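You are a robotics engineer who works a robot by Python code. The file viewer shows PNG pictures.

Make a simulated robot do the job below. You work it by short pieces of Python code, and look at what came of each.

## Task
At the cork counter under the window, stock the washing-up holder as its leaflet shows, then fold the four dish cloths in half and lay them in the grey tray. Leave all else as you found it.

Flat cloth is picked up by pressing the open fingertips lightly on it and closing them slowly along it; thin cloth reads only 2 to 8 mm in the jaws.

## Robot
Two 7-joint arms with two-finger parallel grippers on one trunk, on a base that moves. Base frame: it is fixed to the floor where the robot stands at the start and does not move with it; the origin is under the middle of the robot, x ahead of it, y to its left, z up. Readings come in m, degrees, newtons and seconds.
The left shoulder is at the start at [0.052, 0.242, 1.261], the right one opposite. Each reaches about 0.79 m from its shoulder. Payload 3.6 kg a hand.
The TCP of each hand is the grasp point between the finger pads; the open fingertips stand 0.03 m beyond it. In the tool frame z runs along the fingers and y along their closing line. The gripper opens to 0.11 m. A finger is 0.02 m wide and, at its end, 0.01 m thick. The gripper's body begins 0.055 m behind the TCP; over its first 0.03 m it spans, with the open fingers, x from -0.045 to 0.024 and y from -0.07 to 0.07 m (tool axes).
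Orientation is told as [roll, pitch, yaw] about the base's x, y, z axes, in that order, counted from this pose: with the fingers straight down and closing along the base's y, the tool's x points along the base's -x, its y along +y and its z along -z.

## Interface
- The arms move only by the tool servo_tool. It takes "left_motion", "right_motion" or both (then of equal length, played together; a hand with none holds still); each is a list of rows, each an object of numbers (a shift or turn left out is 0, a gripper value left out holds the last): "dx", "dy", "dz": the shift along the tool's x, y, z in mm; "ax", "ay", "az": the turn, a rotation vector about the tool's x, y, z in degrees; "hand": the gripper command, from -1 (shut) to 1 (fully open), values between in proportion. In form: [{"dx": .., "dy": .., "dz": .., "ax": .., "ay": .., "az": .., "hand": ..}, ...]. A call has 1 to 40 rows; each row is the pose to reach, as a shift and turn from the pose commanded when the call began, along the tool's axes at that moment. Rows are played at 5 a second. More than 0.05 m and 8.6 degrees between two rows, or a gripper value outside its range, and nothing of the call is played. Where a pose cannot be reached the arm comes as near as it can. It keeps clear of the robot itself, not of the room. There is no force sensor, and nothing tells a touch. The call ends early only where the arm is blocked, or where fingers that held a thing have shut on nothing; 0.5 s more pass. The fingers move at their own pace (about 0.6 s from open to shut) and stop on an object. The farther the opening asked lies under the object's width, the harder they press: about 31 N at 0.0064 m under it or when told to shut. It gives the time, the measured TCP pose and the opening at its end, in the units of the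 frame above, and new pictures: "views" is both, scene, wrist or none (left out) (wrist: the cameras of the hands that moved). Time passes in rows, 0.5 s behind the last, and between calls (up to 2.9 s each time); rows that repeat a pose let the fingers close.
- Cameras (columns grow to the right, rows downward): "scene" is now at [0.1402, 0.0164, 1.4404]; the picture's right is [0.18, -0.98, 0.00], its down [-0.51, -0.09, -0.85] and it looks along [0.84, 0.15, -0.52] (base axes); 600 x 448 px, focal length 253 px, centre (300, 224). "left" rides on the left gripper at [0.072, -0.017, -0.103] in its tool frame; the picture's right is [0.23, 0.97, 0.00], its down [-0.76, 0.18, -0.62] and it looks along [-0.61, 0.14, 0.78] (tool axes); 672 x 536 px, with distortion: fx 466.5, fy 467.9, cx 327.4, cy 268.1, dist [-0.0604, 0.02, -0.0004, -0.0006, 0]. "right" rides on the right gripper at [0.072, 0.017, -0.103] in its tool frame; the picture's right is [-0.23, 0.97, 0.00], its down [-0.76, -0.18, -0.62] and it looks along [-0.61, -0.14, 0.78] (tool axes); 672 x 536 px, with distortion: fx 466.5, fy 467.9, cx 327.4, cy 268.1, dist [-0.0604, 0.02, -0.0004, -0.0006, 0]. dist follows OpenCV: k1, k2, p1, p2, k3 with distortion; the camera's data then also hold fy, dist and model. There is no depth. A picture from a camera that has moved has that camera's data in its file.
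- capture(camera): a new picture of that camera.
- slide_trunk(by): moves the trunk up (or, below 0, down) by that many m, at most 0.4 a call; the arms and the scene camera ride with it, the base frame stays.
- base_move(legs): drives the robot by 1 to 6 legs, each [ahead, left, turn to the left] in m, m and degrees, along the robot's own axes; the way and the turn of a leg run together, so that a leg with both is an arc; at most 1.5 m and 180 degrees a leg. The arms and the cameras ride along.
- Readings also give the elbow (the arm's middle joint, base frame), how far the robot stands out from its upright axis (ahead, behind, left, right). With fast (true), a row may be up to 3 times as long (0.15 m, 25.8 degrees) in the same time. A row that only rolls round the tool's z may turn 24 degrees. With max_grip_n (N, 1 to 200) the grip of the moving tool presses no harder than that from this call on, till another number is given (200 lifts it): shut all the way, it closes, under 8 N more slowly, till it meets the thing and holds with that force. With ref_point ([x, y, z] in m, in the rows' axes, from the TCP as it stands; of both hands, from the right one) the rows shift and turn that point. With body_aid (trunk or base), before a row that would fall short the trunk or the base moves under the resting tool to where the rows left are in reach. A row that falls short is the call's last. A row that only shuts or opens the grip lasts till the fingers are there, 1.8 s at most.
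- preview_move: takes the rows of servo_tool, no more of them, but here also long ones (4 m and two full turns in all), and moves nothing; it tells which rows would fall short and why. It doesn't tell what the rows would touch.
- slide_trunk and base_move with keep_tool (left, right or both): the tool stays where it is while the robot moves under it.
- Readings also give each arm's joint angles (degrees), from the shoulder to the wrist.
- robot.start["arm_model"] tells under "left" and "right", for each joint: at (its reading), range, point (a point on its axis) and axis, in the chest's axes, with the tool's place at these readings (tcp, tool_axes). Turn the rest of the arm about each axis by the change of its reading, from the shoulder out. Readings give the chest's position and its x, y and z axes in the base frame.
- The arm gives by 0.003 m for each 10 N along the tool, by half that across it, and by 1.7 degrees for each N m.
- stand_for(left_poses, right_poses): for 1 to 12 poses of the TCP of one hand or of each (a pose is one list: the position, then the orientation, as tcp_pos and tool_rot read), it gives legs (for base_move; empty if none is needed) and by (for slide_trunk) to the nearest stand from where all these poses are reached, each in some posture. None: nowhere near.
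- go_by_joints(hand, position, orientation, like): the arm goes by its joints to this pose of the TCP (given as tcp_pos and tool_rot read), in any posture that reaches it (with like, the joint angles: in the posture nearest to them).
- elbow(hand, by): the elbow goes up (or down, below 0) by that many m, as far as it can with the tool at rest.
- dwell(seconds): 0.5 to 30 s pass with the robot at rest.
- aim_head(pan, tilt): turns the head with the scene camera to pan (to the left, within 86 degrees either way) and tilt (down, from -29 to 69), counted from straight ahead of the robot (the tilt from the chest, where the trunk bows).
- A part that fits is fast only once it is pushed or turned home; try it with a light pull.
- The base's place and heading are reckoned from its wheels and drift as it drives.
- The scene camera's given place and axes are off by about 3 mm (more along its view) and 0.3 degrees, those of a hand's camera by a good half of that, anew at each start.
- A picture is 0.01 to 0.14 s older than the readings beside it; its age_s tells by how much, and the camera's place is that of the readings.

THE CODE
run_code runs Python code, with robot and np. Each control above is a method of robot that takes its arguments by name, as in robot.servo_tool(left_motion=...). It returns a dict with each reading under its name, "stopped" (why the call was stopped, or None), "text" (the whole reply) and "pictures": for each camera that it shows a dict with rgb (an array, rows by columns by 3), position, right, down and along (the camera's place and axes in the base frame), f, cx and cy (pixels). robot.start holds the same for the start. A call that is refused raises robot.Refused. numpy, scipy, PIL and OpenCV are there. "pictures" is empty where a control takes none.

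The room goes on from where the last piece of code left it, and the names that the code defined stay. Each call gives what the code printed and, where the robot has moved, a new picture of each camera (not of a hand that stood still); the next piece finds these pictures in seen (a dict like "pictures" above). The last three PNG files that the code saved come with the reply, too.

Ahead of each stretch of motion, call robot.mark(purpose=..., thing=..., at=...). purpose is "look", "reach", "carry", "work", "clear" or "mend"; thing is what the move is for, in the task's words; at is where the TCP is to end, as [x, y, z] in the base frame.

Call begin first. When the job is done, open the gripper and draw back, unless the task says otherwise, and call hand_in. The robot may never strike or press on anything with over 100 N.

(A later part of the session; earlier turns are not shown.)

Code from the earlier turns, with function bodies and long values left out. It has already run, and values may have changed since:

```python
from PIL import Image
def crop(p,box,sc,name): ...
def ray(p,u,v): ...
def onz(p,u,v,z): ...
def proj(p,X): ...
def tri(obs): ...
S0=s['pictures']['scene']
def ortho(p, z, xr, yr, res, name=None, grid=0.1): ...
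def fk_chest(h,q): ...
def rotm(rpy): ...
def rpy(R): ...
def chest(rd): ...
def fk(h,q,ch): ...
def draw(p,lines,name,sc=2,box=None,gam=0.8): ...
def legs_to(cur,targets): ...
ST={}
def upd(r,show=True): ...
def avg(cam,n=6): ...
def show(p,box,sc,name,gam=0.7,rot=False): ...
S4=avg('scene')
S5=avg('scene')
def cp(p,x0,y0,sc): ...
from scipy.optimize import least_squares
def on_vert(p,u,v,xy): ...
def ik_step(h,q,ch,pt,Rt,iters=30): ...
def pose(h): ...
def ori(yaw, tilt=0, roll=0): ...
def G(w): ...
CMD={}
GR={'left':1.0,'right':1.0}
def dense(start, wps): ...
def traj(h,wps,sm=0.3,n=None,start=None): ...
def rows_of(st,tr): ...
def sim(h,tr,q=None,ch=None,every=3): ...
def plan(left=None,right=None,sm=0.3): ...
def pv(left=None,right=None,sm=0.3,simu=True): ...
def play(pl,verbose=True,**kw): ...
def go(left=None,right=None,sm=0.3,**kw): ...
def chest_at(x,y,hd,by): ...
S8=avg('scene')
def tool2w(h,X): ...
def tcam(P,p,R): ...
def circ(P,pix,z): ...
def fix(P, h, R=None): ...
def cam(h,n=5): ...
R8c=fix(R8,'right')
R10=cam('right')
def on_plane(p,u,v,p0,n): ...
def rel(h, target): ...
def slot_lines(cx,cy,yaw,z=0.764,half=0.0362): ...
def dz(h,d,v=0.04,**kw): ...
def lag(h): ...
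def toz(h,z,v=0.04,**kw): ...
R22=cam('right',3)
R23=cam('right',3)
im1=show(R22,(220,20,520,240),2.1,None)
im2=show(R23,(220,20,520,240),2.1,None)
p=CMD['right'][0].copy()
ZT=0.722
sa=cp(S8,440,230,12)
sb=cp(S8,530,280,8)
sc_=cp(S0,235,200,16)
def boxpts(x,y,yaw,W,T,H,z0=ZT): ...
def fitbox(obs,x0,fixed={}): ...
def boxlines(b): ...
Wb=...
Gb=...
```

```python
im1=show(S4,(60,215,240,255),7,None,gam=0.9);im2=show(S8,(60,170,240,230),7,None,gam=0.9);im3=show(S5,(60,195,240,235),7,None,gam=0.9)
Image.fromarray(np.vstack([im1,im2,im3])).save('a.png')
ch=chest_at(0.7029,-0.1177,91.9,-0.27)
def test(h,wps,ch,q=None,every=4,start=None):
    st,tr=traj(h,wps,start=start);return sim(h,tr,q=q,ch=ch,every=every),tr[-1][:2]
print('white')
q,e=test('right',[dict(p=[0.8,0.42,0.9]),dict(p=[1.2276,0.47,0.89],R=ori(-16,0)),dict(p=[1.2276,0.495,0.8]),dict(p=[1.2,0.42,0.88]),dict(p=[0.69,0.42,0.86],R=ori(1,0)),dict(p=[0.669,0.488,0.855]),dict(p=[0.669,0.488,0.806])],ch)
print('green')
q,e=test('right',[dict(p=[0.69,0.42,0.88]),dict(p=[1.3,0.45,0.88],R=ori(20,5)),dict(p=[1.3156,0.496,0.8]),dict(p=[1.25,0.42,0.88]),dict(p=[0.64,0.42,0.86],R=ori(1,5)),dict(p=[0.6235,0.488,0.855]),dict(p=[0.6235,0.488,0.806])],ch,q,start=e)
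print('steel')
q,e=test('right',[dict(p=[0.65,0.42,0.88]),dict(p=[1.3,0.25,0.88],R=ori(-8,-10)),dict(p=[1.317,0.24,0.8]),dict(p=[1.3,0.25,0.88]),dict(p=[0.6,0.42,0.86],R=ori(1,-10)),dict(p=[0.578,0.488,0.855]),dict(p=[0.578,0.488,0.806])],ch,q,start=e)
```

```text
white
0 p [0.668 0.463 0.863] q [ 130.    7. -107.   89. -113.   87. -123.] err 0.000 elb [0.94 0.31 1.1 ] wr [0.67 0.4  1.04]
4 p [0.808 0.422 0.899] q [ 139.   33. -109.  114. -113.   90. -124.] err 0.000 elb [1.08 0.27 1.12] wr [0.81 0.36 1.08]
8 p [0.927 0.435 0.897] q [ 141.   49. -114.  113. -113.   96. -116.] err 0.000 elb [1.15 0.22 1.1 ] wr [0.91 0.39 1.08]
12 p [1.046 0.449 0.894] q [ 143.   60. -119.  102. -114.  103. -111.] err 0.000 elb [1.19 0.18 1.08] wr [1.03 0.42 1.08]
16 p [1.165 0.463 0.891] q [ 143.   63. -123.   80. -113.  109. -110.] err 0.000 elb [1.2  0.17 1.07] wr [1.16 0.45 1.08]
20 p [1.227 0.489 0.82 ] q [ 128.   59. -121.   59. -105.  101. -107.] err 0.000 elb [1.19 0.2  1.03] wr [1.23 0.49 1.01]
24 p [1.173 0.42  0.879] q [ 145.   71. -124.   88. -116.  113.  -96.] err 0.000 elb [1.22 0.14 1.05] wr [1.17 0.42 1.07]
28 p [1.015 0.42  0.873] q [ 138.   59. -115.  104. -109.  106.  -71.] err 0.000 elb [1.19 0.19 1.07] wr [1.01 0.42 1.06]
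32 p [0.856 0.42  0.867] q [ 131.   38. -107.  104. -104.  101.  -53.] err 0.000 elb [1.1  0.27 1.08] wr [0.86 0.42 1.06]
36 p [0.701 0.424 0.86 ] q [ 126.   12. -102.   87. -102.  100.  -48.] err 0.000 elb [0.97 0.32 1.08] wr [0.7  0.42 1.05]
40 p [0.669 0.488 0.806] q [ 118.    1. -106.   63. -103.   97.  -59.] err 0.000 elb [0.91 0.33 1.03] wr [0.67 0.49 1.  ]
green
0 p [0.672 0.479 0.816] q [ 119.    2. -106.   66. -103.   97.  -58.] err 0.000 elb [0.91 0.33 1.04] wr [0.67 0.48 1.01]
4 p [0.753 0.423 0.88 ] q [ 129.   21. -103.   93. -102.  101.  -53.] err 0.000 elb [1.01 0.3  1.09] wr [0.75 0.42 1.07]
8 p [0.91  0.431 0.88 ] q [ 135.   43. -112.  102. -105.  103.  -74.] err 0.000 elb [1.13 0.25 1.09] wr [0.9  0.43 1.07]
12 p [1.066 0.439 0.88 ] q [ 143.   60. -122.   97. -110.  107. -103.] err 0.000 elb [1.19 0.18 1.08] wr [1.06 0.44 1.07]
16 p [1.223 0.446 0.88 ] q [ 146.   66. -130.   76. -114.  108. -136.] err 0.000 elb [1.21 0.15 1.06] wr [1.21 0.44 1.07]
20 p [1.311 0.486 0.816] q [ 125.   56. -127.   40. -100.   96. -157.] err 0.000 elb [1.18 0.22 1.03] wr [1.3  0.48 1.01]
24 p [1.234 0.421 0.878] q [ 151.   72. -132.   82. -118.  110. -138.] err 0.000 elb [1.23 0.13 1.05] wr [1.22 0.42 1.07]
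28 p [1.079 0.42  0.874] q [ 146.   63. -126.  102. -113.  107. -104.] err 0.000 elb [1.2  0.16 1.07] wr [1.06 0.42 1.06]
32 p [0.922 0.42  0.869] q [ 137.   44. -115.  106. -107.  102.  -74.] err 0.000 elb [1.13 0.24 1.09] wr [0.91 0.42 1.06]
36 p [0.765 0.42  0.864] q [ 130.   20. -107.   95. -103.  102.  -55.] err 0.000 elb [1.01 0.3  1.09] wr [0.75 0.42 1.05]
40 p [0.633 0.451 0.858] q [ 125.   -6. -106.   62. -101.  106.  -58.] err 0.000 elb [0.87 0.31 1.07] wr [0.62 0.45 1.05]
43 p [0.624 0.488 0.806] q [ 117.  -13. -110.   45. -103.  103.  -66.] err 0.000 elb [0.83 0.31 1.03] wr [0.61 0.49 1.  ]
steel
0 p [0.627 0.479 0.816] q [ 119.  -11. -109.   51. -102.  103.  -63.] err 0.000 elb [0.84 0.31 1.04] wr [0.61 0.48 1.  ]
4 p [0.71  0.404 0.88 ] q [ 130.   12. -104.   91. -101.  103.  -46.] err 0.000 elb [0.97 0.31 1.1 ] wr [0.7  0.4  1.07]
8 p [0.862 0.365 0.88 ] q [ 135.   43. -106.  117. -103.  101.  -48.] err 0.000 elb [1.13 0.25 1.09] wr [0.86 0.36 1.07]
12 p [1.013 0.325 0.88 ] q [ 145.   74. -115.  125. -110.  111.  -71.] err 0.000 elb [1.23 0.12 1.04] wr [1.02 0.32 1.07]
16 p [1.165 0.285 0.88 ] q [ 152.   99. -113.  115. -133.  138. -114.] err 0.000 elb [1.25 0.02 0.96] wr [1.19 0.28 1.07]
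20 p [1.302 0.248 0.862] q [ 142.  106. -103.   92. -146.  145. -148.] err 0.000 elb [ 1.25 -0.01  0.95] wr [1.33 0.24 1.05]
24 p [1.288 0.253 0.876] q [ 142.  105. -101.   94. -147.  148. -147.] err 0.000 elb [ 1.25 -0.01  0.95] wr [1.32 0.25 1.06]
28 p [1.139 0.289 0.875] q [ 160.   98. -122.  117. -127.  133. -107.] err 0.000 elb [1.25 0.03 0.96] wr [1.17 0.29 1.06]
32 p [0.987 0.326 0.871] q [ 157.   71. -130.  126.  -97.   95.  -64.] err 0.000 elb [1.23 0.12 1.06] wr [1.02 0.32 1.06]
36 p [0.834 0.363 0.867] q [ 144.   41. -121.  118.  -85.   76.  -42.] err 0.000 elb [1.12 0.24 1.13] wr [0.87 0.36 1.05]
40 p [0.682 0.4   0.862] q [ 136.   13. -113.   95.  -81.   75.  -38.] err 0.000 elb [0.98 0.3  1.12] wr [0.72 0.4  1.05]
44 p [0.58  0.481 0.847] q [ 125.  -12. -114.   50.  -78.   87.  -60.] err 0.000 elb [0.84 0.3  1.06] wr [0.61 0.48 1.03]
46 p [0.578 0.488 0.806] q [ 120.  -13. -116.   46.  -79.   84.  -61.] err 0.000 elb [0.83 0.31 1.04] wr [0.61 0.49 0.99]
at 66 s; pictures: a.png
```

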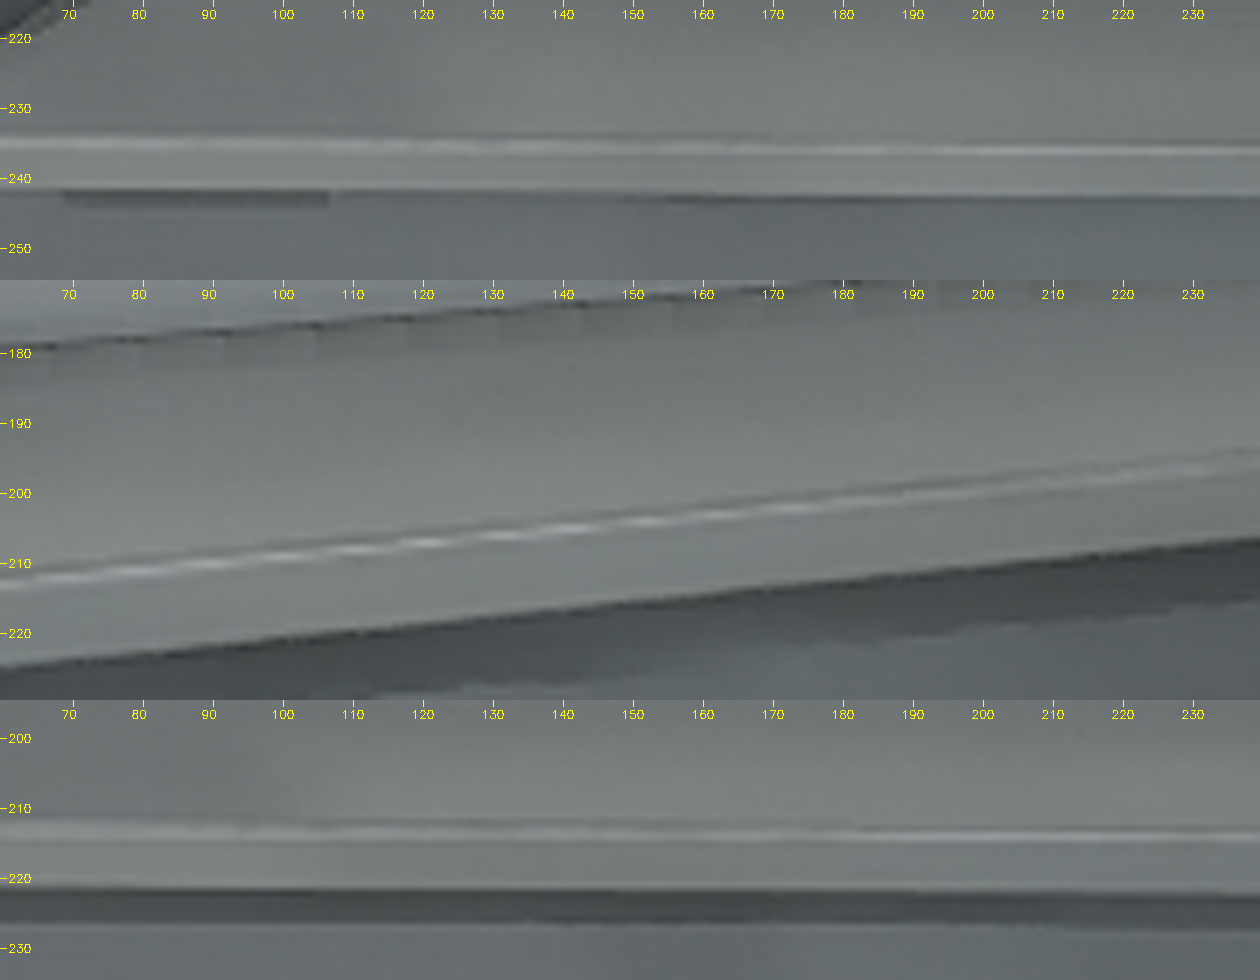

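```python
def line_fit(obs):
    def res(v):
        out=[]
        for P,u,vv in obs:
            X=onz(P,u,vv,v[2]);out.append(X[1]-(v[0]+v[1]*(X[0]-0.6)))
        return out
    o=least_squares(res,[0.57,0.035,0.96]);return o.x,o.fun
print('top',line_fit([(S4,70,235),(S4,230,236),(S8,70,212),(S8,230,196.7),(S5,70,213),(S5,230,214)]))
print('bot',line_fit([(S4,70,241.5),(S4,230,242.5),(S8,70,223.7),(S8,230,207.2),(S5,70,221),(S5,230,222.2)]))
print('wall at counter',onz(*cp(R10,130,0,3.2)(0,800),ZT),onz(*cp(R10,130,0,3.2)(970,600),ZT),onz(R8c,272,215,ZT))
```

```text
top (array([0.5722, 0.0234, 0.9729]), array([-0.0007, -0.0002, -0.0004, -0.0003,  0.0008,  0.0008]))
bot (array([0.5726, 0.0238, 0.9476]), array([-0.0003,  0.0002, -0.0004,  0.0002,  0.0006, -0.0003]))
wall at counter [0.7884 0.6201 0.722 ] [0.5551 0.6162 0.722 ] [0.9651 0.6208 0.722 ]
at 66 s; pictures: none, as the robot has not moved
```

```python
robot.mark(purpose='reach',thing='white sponge',at=[1.228,0.491,0.80])
r=upd(robot.slide_trunk(by=-0.07,keep_tool='right'))
CMD.clear()
w=[dict(p=[0.76,0.42,0.885],R=ori(75,16),g=G(0.04),v=0.22),dict(p=[1.12,0.42,0.885],R=ori(-2,3),g=G(0.09),v=0.22),dict(p=[1.215,0.47,0.862],R=ori(-16,0),v=0.16)]
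pv(right=w)
```

```text
t 68.0 stopped None
   left_tcp_pos [0.2728, 0.2096, 0.8084]
   left_tool_rot [0.1, -0.2, 91.8]
   left_grip_width 0.1102
   left_joint angles [29.8, 137.2, -35.4, 140.4, 124.4, -49.4, 34.9]
   left_elbow [0.2301, 0.0079, 1.204]
   right_tcp_pos [0.6562, 0.4664, 0.8614]
   right_tool_rot [0.0, -20.1, 91.0]
   right_grip_width 0.0241
   right_joint angles [133.5, 6.6, -105.6, 91.9, -115.1, 89.1, -120.2]
   right_elbow [0.9338, 0.334, 1.0942]
   trunk travel left (down, up) [-0.106, 0.657]
   robot x, y, heading [0.7029, -0.1177, 91.9]
   stands out [0.61, 0.32, 0.54, 0.31]
   chest position [0.696, 0.0137, 0.9922]
   head pan, tilt [-12.0, 35.9]
right 18 rows
0 p [0.67  0.46  0.864] q [ 134.    9. -106.   95. -115.   90. -118.] err 0.000 elb [0.95 0.33 1.1 ] wr [0.67 0.4  1.04]
3 p [0.78  0.42  0.885] q [ 140.   27. -106.  112. -113.   98. -106.] err 0.000 elb [1.04 0.31 1.11] wr [0.76 0.37 1.07]
6 p [0.884 0.42  0.885] q [ 142.   43. -110.  117. -113.  102.  -98.] err 0.000 elb [1.12 0.26 1.1 ] wr [0.86 0.39 1.07]
9 p [0.989 0.42  0.885] q [ 146.   59. -115.  114. -115.  108.  -97.] err 0.000 elb [1.18 0.21 1.08] wr [0.97 0.4  1.07]
12 p [1.093 0.42  0.885] q [ 150.   70. -121.  105. -118.  115.  -98.] err 0.000 elb [1.22 0.16 1.06] wr [1.08 0.42 1.07]
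15 p [1.181 0.452 0.87 ] q [ 147.   70. -123.   85. -117.  112. -102.] err 0.000 elb [1.22 0.17 1.05] wr [1.18 0.45 1.06]
17 p [1.215 0.47  0.862] q [ 143.   67. -122.   73. -113.  110. -105.] err 0.000 elb [1.21 0.18 1.05] wr [1.21 0.47 1.05]
every row is in reach
at 68 s; pictures: scene, left
```

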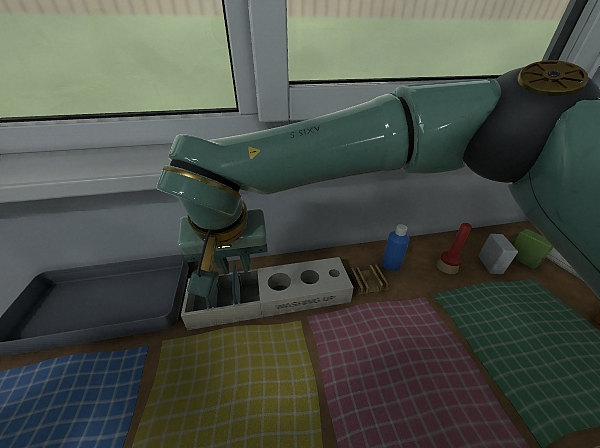

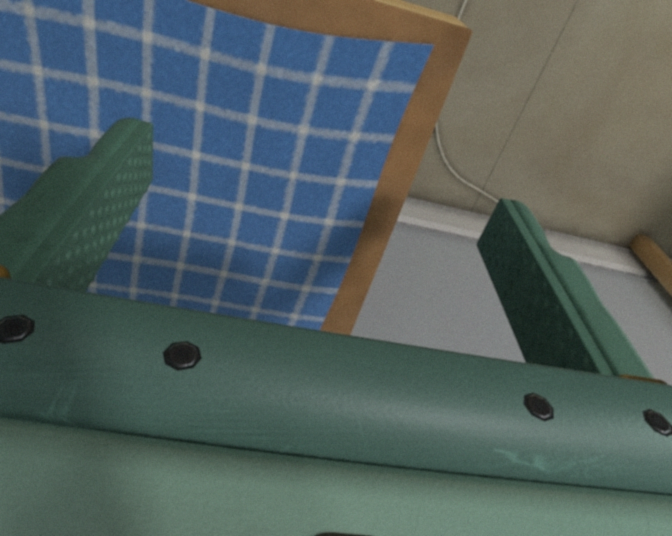

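```python
L25=seen['left'];S25=seen['scene']
r=go(right=w)
R26=cam('right',3)
draw(R26,boxlines(Wb[0])+boxlines(Gb[0]),'a.png',sc=2,box=(0,0,672,400),gam=0.7);
```

```text
right tcp [1.2153 0.4708 0.8609] err mm [ 0.3  0.8 -1.1] rot err [ 0.  -0.   0.2] grip 0.0891 
    q [140.9, 67.8, -119.5, 73.3, -115.1, 110.8, -105.2] elbow [1.2111, 0.181, 1.041]
t 72.0 chest [0.6963, 0.0139, 0.9921] stands [0.64, 0.32, 0.54, 0.6]
at 72 s; pictures: scene, right, a.png
```

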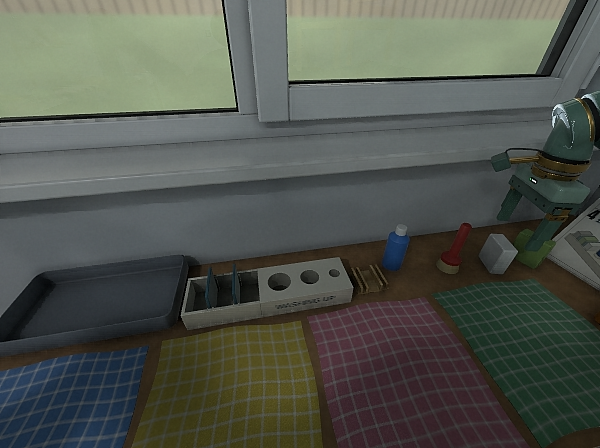

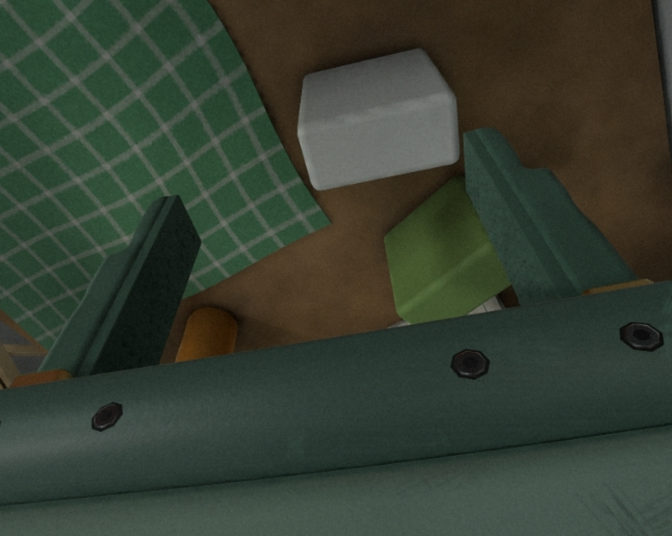

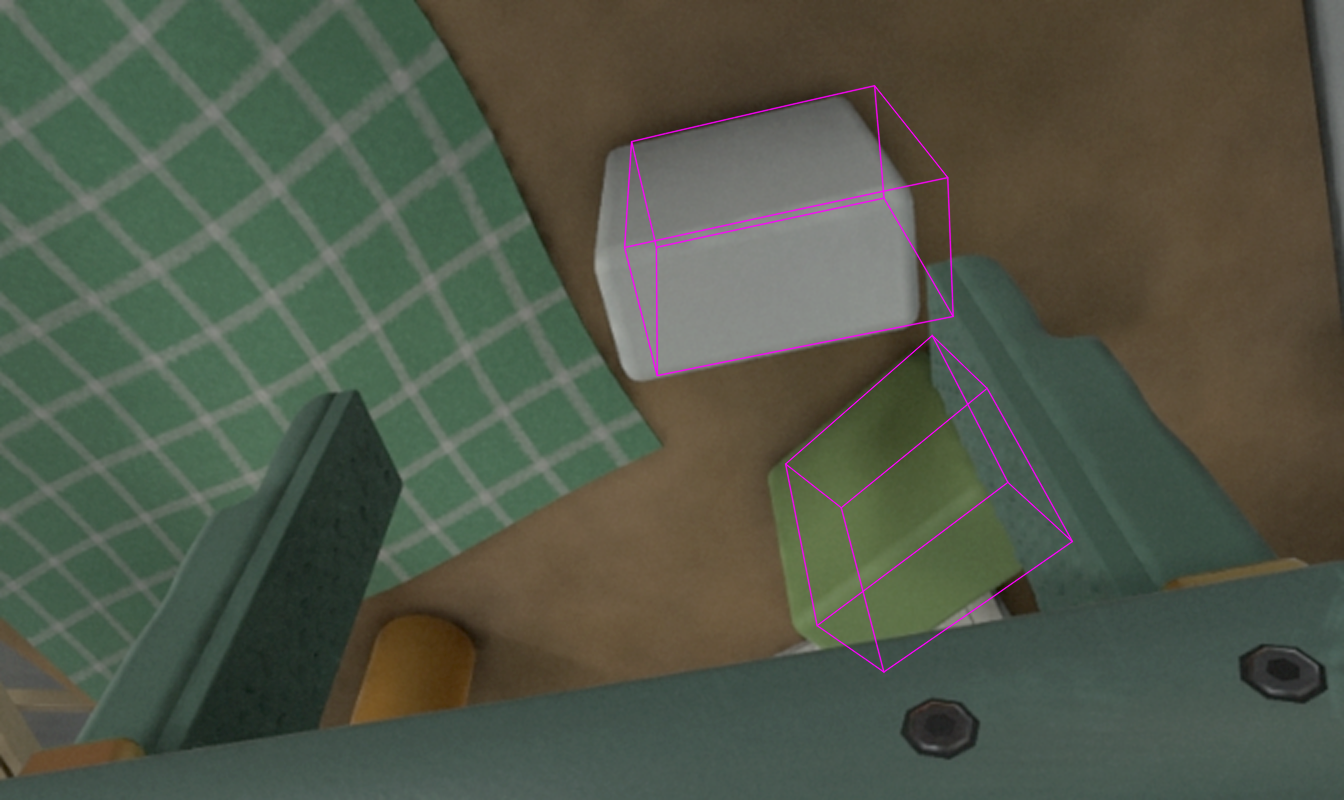

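```python
c=cp(R26,0,0,2)
Wb2=fitbox([((-1,-1,1),c(592,265)),((1,-1,1),c(916,193)),((-1,1,1),c(626,385)),((1,1,1),c(921,322)),((-1,-1,0),c(606,148)),((1,-1,0),c(846,93))],Wb[0][:6],{'z0':ZT});print(Wb2)
b=Wb2[0];ztop=b[6]+b[5]
Rw=ori(b[2]-90,0)
tgt=np.array([b[0],b[1],ztop+0.03-0.021])
print(tgt)
r=go(right=[dict(p=rel('right',tgt+[0,0,0.036]),R=Rw,g=G(0.084),v=0.09),dict(p=rel('right',tgt),v=0.08),dict(t=0.1),dict(g=-1,t=0.2),dict(t=0.6)],max_grip_n=12)
R27=cam('right',2)
```

```text
(array([ 1.2251,  0.4893, 74.0786,  0.0604,  0.0261,  0.0747,  0.722 ]), np.float64(0.9597005974474087))
[1.2251 0.4893 0.8057]
right tcp [1.2252 0.4896 0.806 ] err mm [ 0.4  1.1 -0.8] rot err [-0.3 -0.   0. ] grip 0.0615 
    q [130.2, 64.7, -117.1, 66.3, -110.1, 101.3, -104.3] elbow [1.2021, 0.2028, 1.022]
t 74.9 chest [0.6962, 0.0139, 0.9921] stands [0.66, 0.32, 0.54, 0.6]
at 75 s; pictures: scene, right
```

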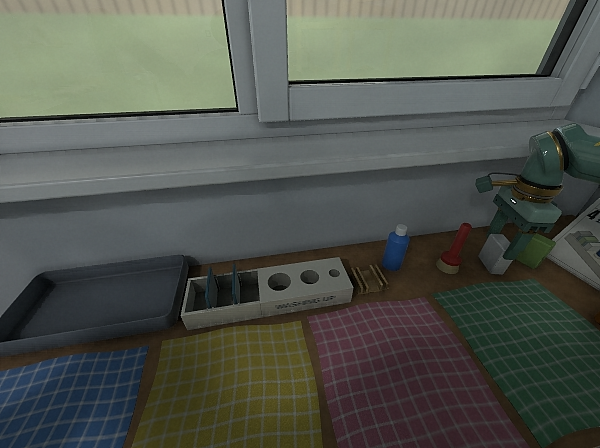

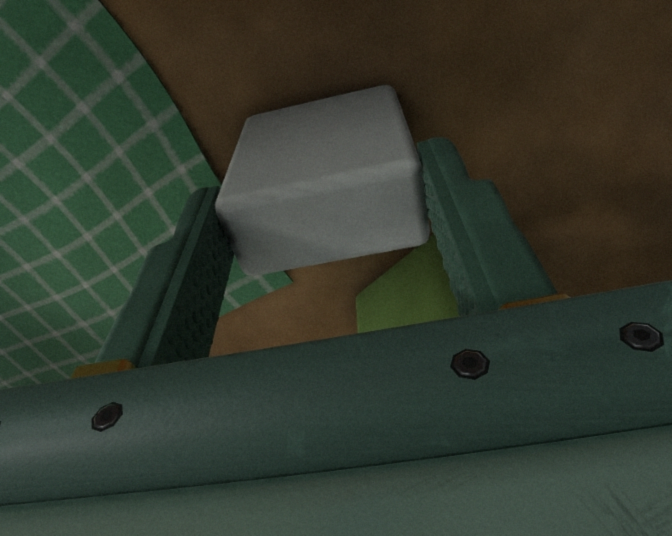

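```python
robot.mark(purpose='carry',thing='white sponge',at=[0.669,0.489,0.8115])
p=CMD['right'][0].copy()
w=[dict(p=p+[0,-0.004,0.03],v=0.12),dict(p=[1.19,0.415,0.872],v=0.18),dict(p=[0.72,0.415,0.872],R=ori(1.2,0),v=0.23),dict(p=[0.672,0.43,0.868],v=0.15),dict(p=[0.669,0.486,0.861],v=0.1)]
r=go(right=w)
R28=cam('right',3)
HOLD=[[[0.6888,0.528,0.767],[0.5568,0.525,0.767],[0.5585,0.4485,0.767],[0.6905,0.4514,0.767],[0.6888,0.528,0.767]],[[0.6469,0.452,0.796],[0.6461,0.525,0.796]],[[0.6009,0.451,0.796],[0.6001,0.524,0.796]]]
draw(R28,HOLD,'a.png',sc=2,box=(0,0,672,400),gam=0.7);
```

```text
right tcp [0.6692 0.4872 0.8597] err mm [ 0.2  1.2 -1.3] rot err [-0.2 -0.1  0.1] grip 0.0615 
    q [126.9, 4.2, -100.8, 70.0, -105.3, 104.6, -58.3] elbow [0.92, 0.3441, 1.06]
t 79.3 chest [0.6958, 0.0142, 0.9913] stands [0.66, 0.32, 0.54, 0.3]
at 79 s; pictures: scene, right, a.png
```

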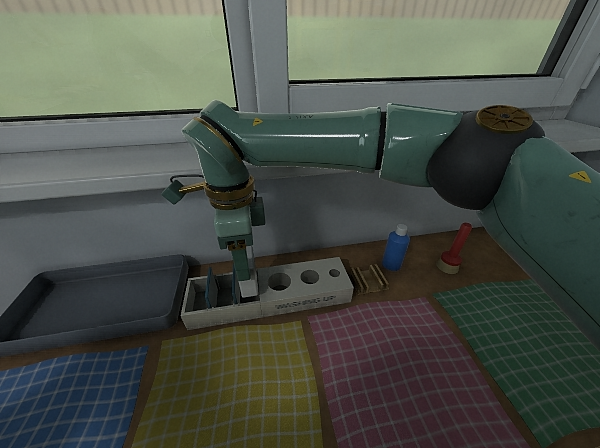

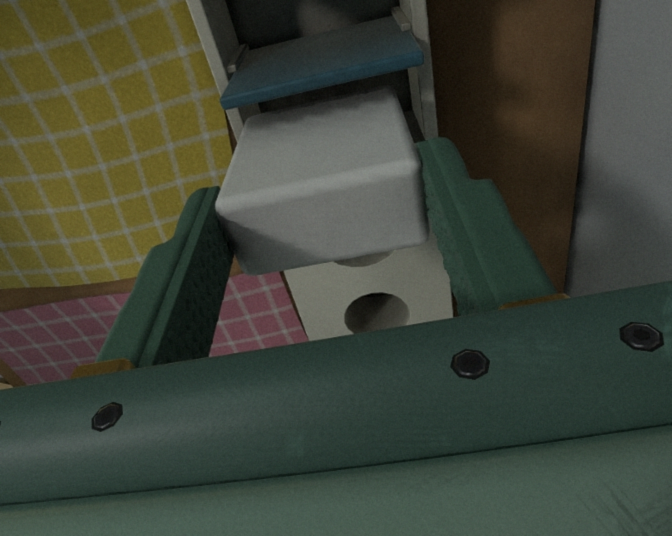

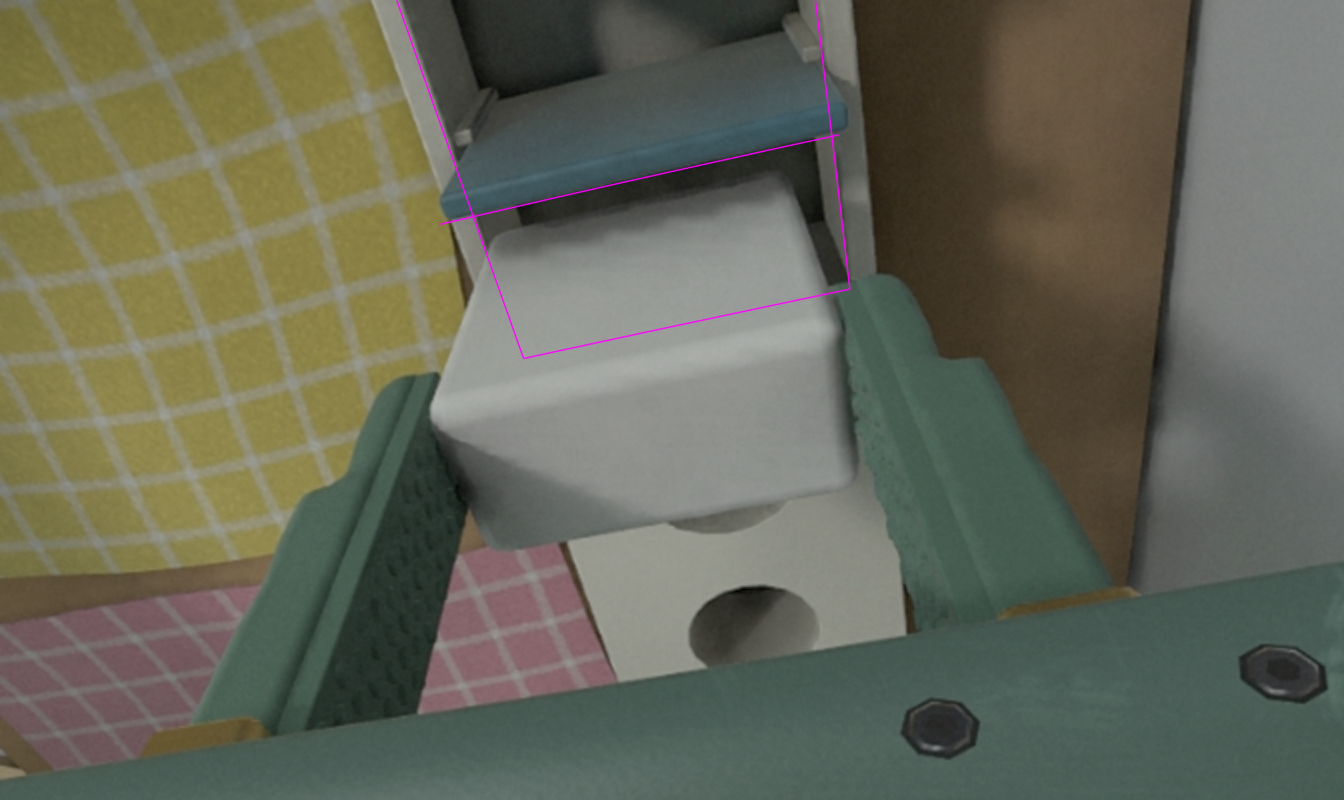

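```python
c=cp(R28,0,0,2)
A=onz(*c(443,208),0.796);B=onz(*c(847,119),0.796);print(A,B,np.linalg.norm(A-B))
print('walls',onz(*c(455,160),0.767),onz(*c(821,20),0.767))
tp=pose('right')[0]
Wh=fitbox([((-1,-1,1),c(427,415)),((1,-1,1),c(843,318)),((-1,1,1),c(482,555)),((1,1,1),c(858,485)),((-1,-1,0),c(492,233)),((1,-1,0),c(784,168))],[tp[0],tp[1],91,0.0615,0.027,0.074,tp[2]-0.084],{'W':0.0615});print(Wh,tp)
```

```text
[0.6442 0.4536 0.796 ] [0.6438 0.5266 0.796 ] 0.0730257692105039
walls [0.6438 0.4508 0.767 ] [0.6332 0.5274 0.767 ]
(array([ 0.6709,  0.4863, 91.3775,  0.0615,  0.0278,  0.0704,  0.7751]), np.float64(2.916664553604363)) [0.6692 0.4872 0.8597]
at 79 s; pictures: none, as the robot has not moved
```

```python
p=rel('right',[0.6663,0.4893,0.852])
r=go(right=[dict(p=p,v=0.04),dict(p=p+[0,0,-0.040],v=0.06)],sm=0.25)
R29=cam('right',2)
```

```text
right tcp [0.6668 0.4886 0.8128] err mm [ 0.7  0.5 -0.5] rot err [-0.2 -0.2 -0. ] grip 0.0615 
    q [121.9, 3.8, -102.1, 70.4, -107.3, 99.8, -55.2] elbow [0.9179, 0.3498, 1.0331]
t 80.9 chest [0.6959, 0.014, 0.9914] stands [0.67, 0.32, 0.54, 0.3]
at 81 s; pictures: scene, right
```

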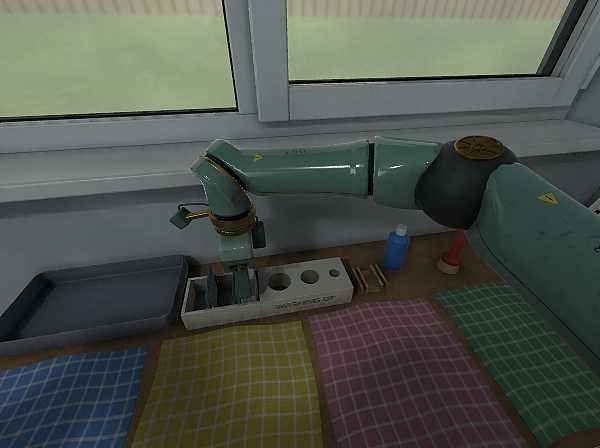

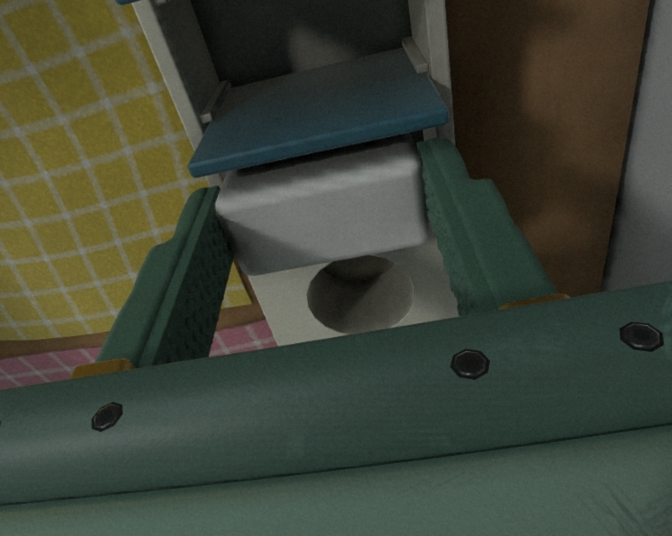

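```python
c=cp(R26,0,0,2)
Gb2=fitbox([((-1,-1,0),c(766,476)),((-1,-1,1),c(796,636))],Gb[0][:6],{'z0':ZT,'W':0.0615,'T':0.027,'H':0.073,'yaw':110});print(Gb2)
p=CMD['right'][0].copy()
robot.mark(purpose='clear',thing='white sponge',at=[0.667,0.48,0.855])
r=go(right=[dict(p=p+[0,0,-0.002],v=0.02),dict(g=G(0.08),t=0.35),dict(t=0.15),dict(p=p+[0,0,0.04],v=0.12)],sm=0.2)
robot.mark(purpose='reach',thing='green sponge',at=[1.313,0.49,0.805])
w=[dict(p=[0.72,0.425,0.88],v=0.18),dict(p=[1.16,0.42,0.88],R=ori(15,4),g=G(0.088),v=0.23),dict(p=[1.303,0.475,0.86],R=ori(20,5),v=0.17)]
pv(right=w,simu=False)
r=go(right=w)
R30=cam('right',3)
draw(R30,boxlines(Gb2[0]),'a.png',sc=2,box=(0,0,672,400),gam=0.7);
```

```text
(array([  1.3166,   0.4908, 110.    ,   0.0615,   0.027 ,   0.073 ,   0.722 ]), np.float64(0.8840506484704633))
right tcp [0.6661 0.4889 0.8528] err mm [-0.   0.8 -0.5] rot err [-0.1  0.1  0. ] grip 0.0802 
    q [126.2, 3.6, -101.2, 69.4, -105.3, 103.5, -57.9] elbow [0.9172, 0.3449, 1.056]
t 82.8 chest [0.6959, 0.0142, 0.9913] stands [0.67, 0.32, 0.54, 0.3]
right 19 rows
every row is in reach
right tcp [1.3034 0.4759 0.8586] err mm [ 0.4  0.9 -1.4] rot err [-0.2  0.  -0.1] grip 0.0864 
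    q [138.7, 65.4, -121.7, 55.4, -115.5, 106.9, -154.8] elbow [1.2051, 0.1931, 1.0389]
t 86.9 chest [0.6962, 0.014, 0.9913] stands [0.64, 0.32, 0.54, 0.67]
at 87 s; pictures: scene, right, a.png
```

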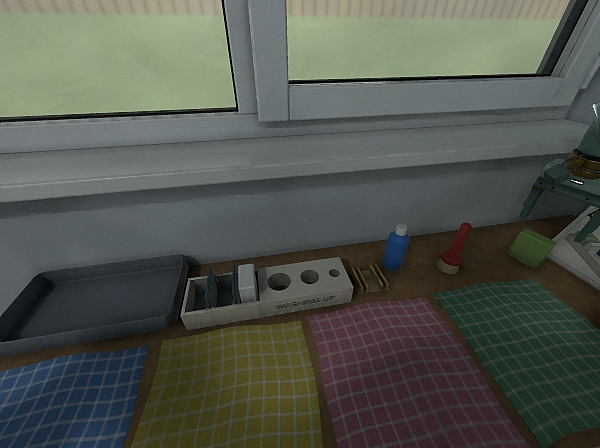

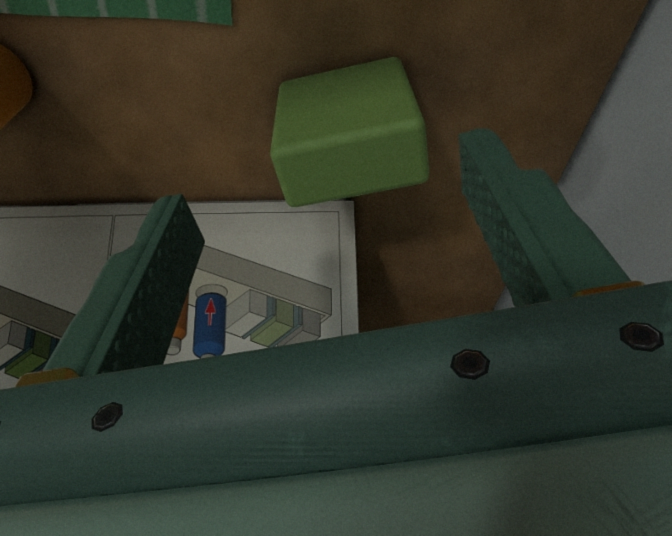

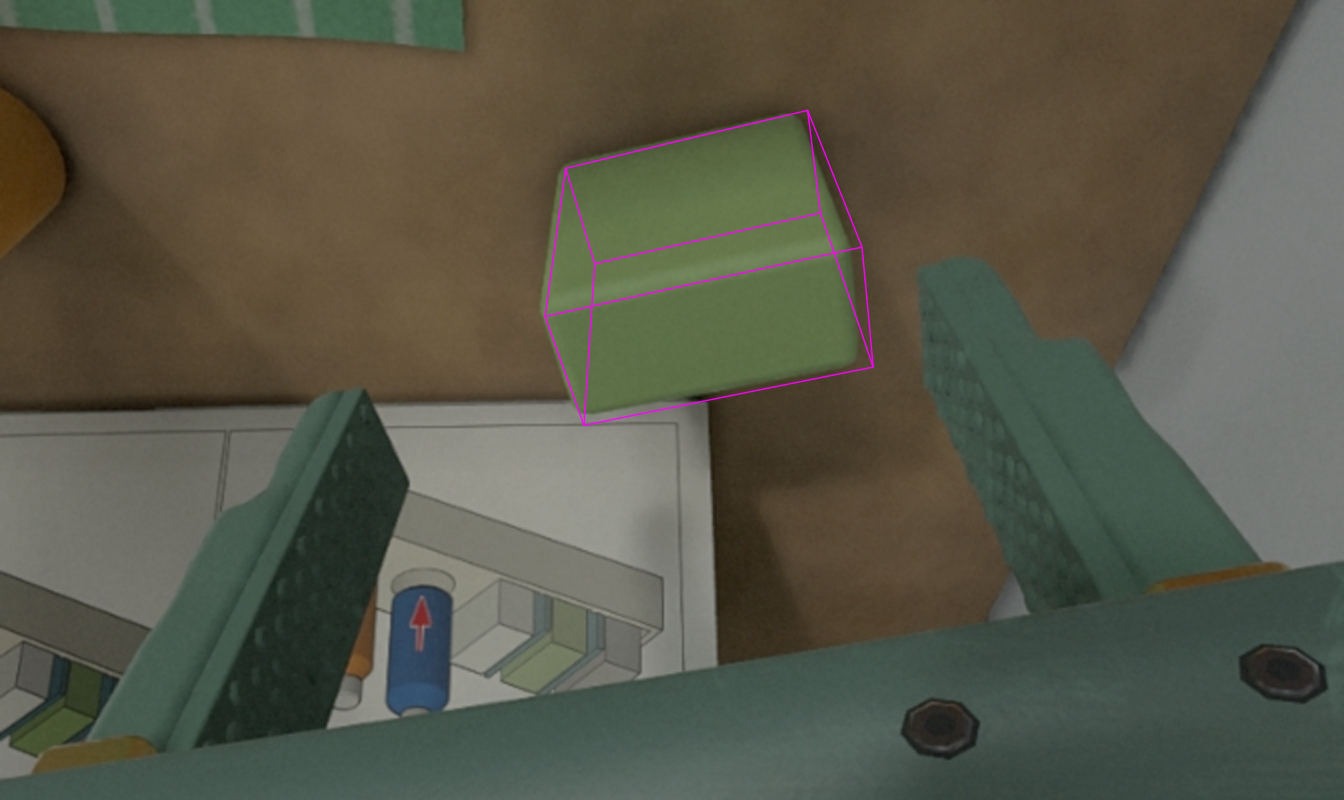

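```python
c=cp(R30,0,0,2)
Gb3=fitbox([((-1,-1,1),c(538,305)),((1,-1,1),c(850,234)),((-1,1,1),c(577,417)),((1,1,1),c(860,360)),((-1,-1,0),c(559,165)),((1,-1,0),c(802,111))],Gb2[0][:6],{'z0':ZT});print(Gb3)
b=Gb3[0]
Rg=ori(b[2]-90,5)
tgt=np.array([b[0],b[1],0.8055])-0.018*Rg[:,2]*[1,1,0]
print(tgt)
r=go(right=[dict(p=rel('right',tgt+[0,0,0.034]),R=Rg,g=G(0.082),v=0.09),dict(p=rel('right',tgt),v=0.08),dict(t=0.1),dict(g=-1,t=0.2),dict(t=0.6)])
R31=cam('right',1)
if 0.055<ST['right_grip_width']<0.066:
    robot.mark(purpose='carry',thing='green sponge',at=[0.62,0.489,0.811])
    p=CMD['right'][0].copy()
    w=[dict(p=p+[-0.003,-0.004,0.03],v=0.12),dict(p=[1.24,0.418,0.872],v=0.18),dict(p=[0.68,0.405,0.872],R=ori(1.2,5),v=0.23),dict(p=[0.622,0.41,0.868],v=0.15),dict(p=[0.6195,0.412,0.864],v=0.1)]
    w=w[:3]+[dict(p=[0.621,0.408,0.868],v=0.15)]
    r=go(right=w)
    R32=cam('right',2)
    draw(R32,HOLD,'a.png',sc=2,box=(0,0,672,400),gam=0.7);
```

```text
(array([  1.3172,   0.4893, 109.6693,   0.0616,   0.0283,   0.0687,   0.722 ]), np.float64(0.9442373498926031))
[1.3158 0.4888 0.8055]
right tcp [1.3153 0.4892 0.8065] err mm [-0.1  1.3 -0.4] rot err [-0.4 -0.1  0.1] grip 0.0615 
    q [127.5, 62.3, -118.4, 47.2, -109.3, 98.4, -155.0] elbow [1.1951, 0.2151, 1.0161]
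t 89.8 chest [0.696, 0.0139, 0.9914] stands [0.65, 0.32, 0.54, 0.68]
right tcp [1.2306 0.4235 0.8685] err mm [609.6  15.5   0.5] rot err [ 0.1  0.1 18.3] grip 0.0585 
    q [148.9, 78.3, -120.8, 87.4, -127.0, 116.7, -139.4] elbow [1.2341, 0.1302, 1.0249]
t 91.3 chest [0.6963, 0.0143, 0.9913] stands [0.59, 0.32, 0.54, 0.61]
STOPPED: stopped in row 6 (right hand): the held thing left the tool; the commanded pose is now the measured one 
 time: 91.3
left_tcp_pos: [0.2736, 0.2094, 0.8085]
left_tool_rot: [0.1, -0.1, 91.8]
left_grip_width: 0.1102
left_joint angles: [30.0, 137.3, -35.4, 140.5, 124.6, -49.5, 34.8]
left_elbow: [0.2299, 0.0081, 1.203]
right_tcp_pos: [1.2306, 0.4235, 0.8685]
right_tool_rot: [0.1, -4.9, 19.5]
right_grip_width: 0.0585
right_joint angles: [148.9, 78.3, -120.8, 87.4, -127.0, 116.7, -139.4]
right_elbow: [1.2341, 0.1302, 1.0249]
right joints allow a turn about the tool's z of: [320.0, -30.0]
trunk travel left (down, up): [-0.105, 0.658]
robot x, y, heading: [0.7029, -0.1177, 91.9]
stands out: [0.59, 0.32, 0.54, 0.61]
chest position: [0.6963, 0.0143, 0.9913]
chest axes: [[-0.033, 0.9274, -0.3726], [-0.9994, -0.0355, 0.0002], [-0.013, 0.3723, 0.928]]
head pan, tilt: [-12.0, 35.9]
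stopped in row 6 (right hand): the held thing left the tool; the commanded pose is now the measured one
at 93 s; pictures: scene, right, a.png
```

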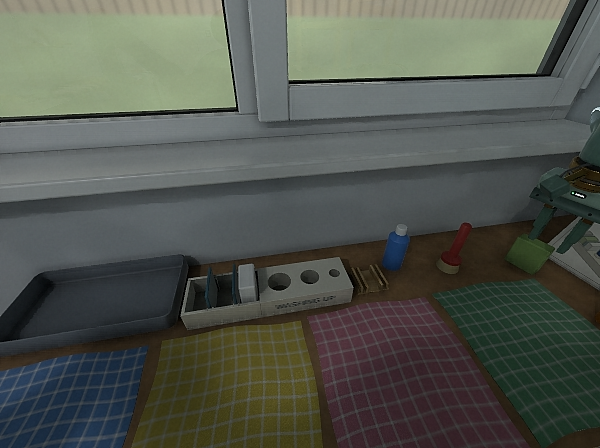

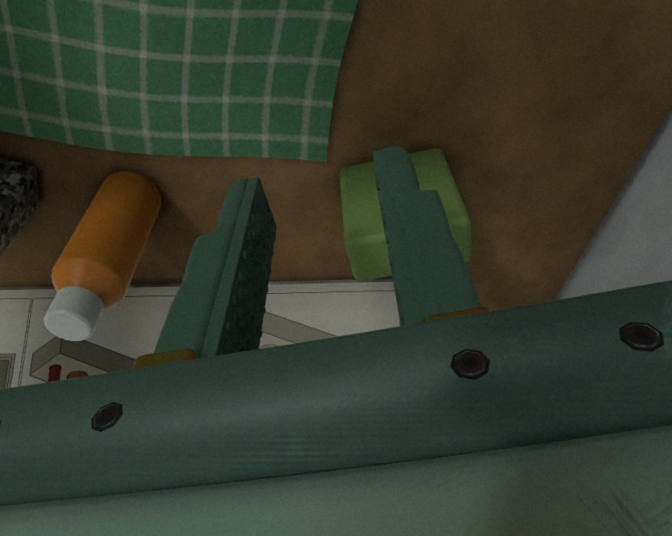

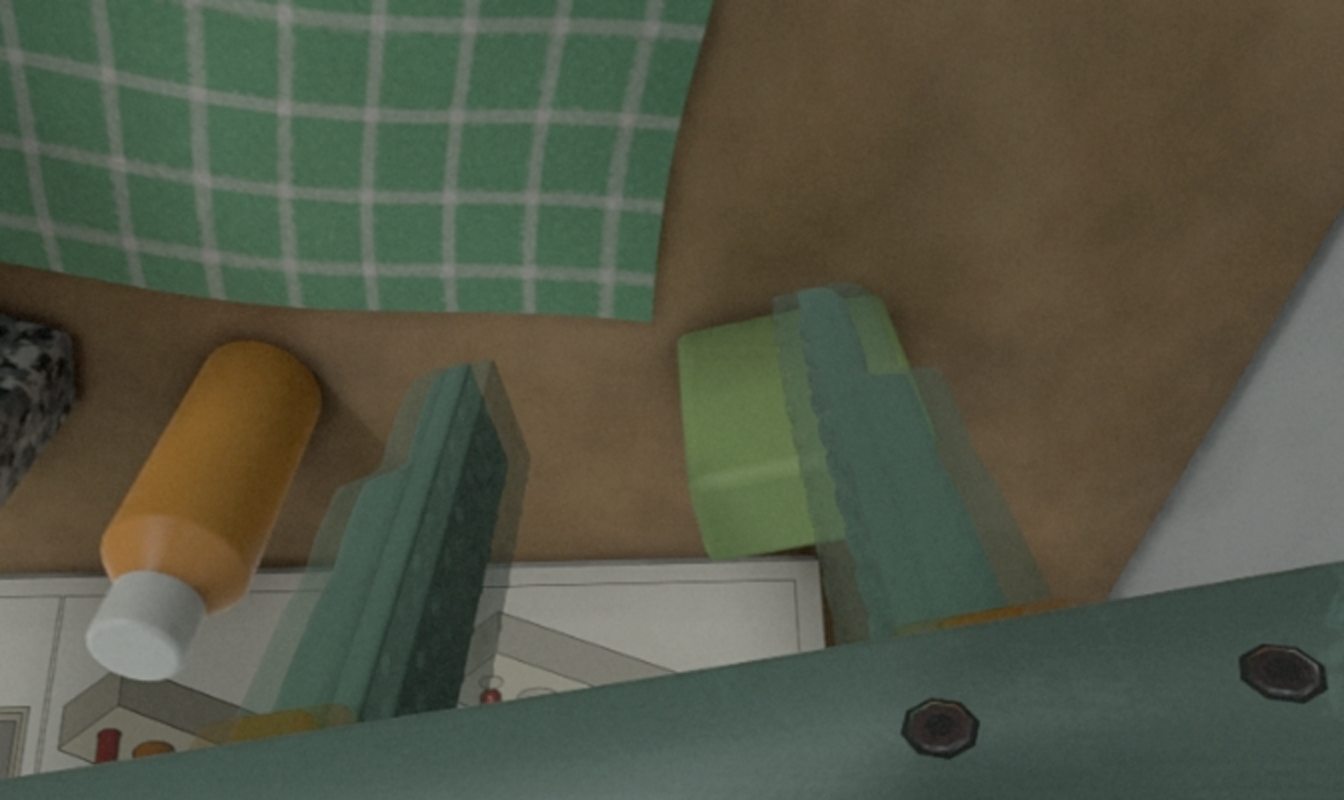

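```python
R33=cam('right',3)
im1=show(R31,(150,60,520,330),2,None);im2=show(R27,(150,60,520,330),2,None)
Image.fromarray(np.hstack([im1,im2])).save('a.png')
show(R33,(300,120,500,300),5,'b.png')
q=robot.preview_move(right_motion=[dict(dx=0)]);print(q['text'])
```

```text
every row is in reach
at 94 s; pictures: scene, right, a.png, b.png
```

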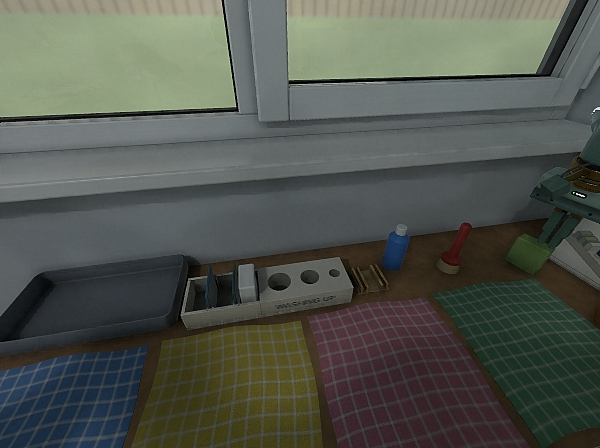

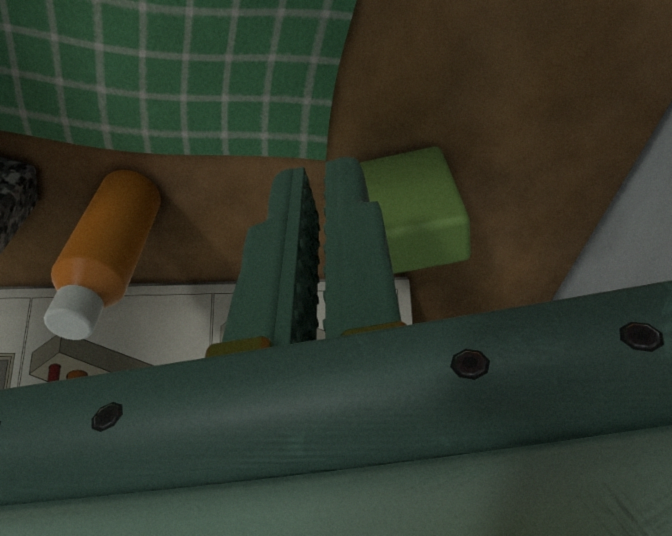

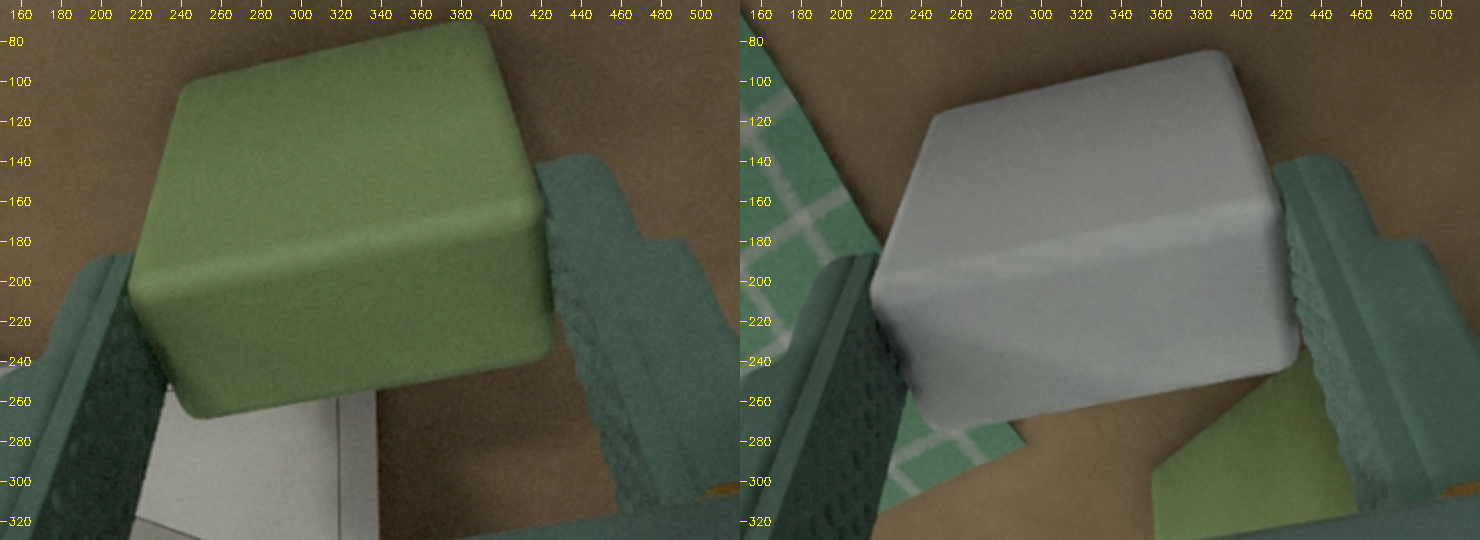

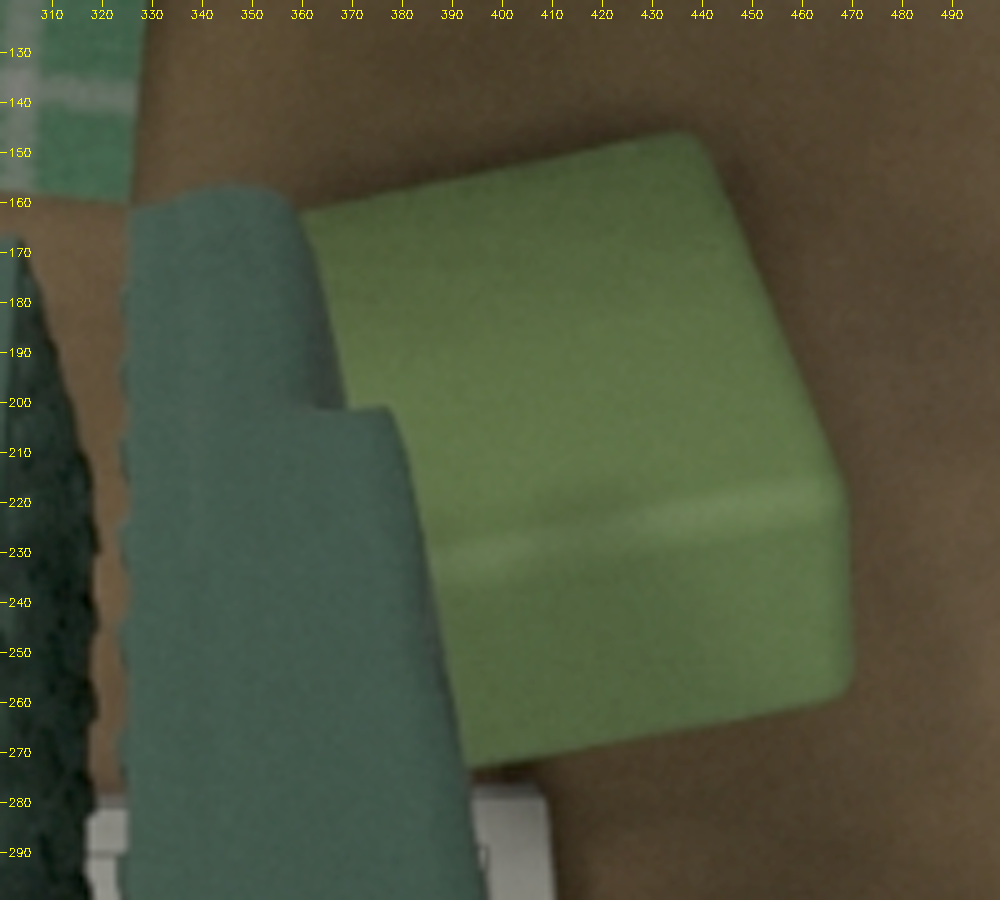

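```python
c=cp(R33,300,120,5);c2=cp(R32,0,0,2)
Gb4=fitbox([((1,-1,0),c(700,126)),((1,-1,1),c(850,495)),((1,1,1),c(858,695)),((-1,-1,0),c2(676,337)),((-1,-1,1),c2(688,490)),((-1,1,1),c2(708,562))],Gb3[0][:6],{'z0':ZT,'W':0.0616,'T':0.028});print(Gb4)
b=Gb4[0]
robot.mark(purpose='mend',thing='green sponge',at=[float(b[0]),float(b[1]),0.801])
Rg=ori(b[2]-90,5)
tgt=np.array([b[0],b[1],0.801])-0.018*Rg[:,2]*[1,1,0]
print(tgt)
CMD.clear();GR['right']=-1
r=go(right=[dict(p=tgt+[-0.012,-0.008,0.055],R=Rg,g=G(0.086),v=0.11),dict(p=tgt+[0,0,0.036],v=0.08),dict(p=tgt,v=0.08),dict(t=0.1),dict(g=-1,t=0.4),dict(t=0.4)],max_grip_n=200)
R34=cam('right',1)
```

```text
(array([  1.2959,   0.4747, 109.8119,   0.0616,   0.028 ,   0.0696,   0.722 ]), np.float64(1.7463096617966585))
[1.2944 0.4742 0.801 ]
right tcp [1.2939 0.4746 0.8039] err mm [-0.5  0.4  2.9] rot err [ 0.   0.  -0.1] grip 0.0612 
    q [130.0, 68.0, -117.3, 60.4, -113.7, 98.8, -147.2] elbow [1.211, 0.188, 1.016]
t 96.9 chest [0.6955, 0.0137, 0.9912] stands [0.64, 0.32, 0.54, 0.66]
at 97 s; pictures: scene, right
```

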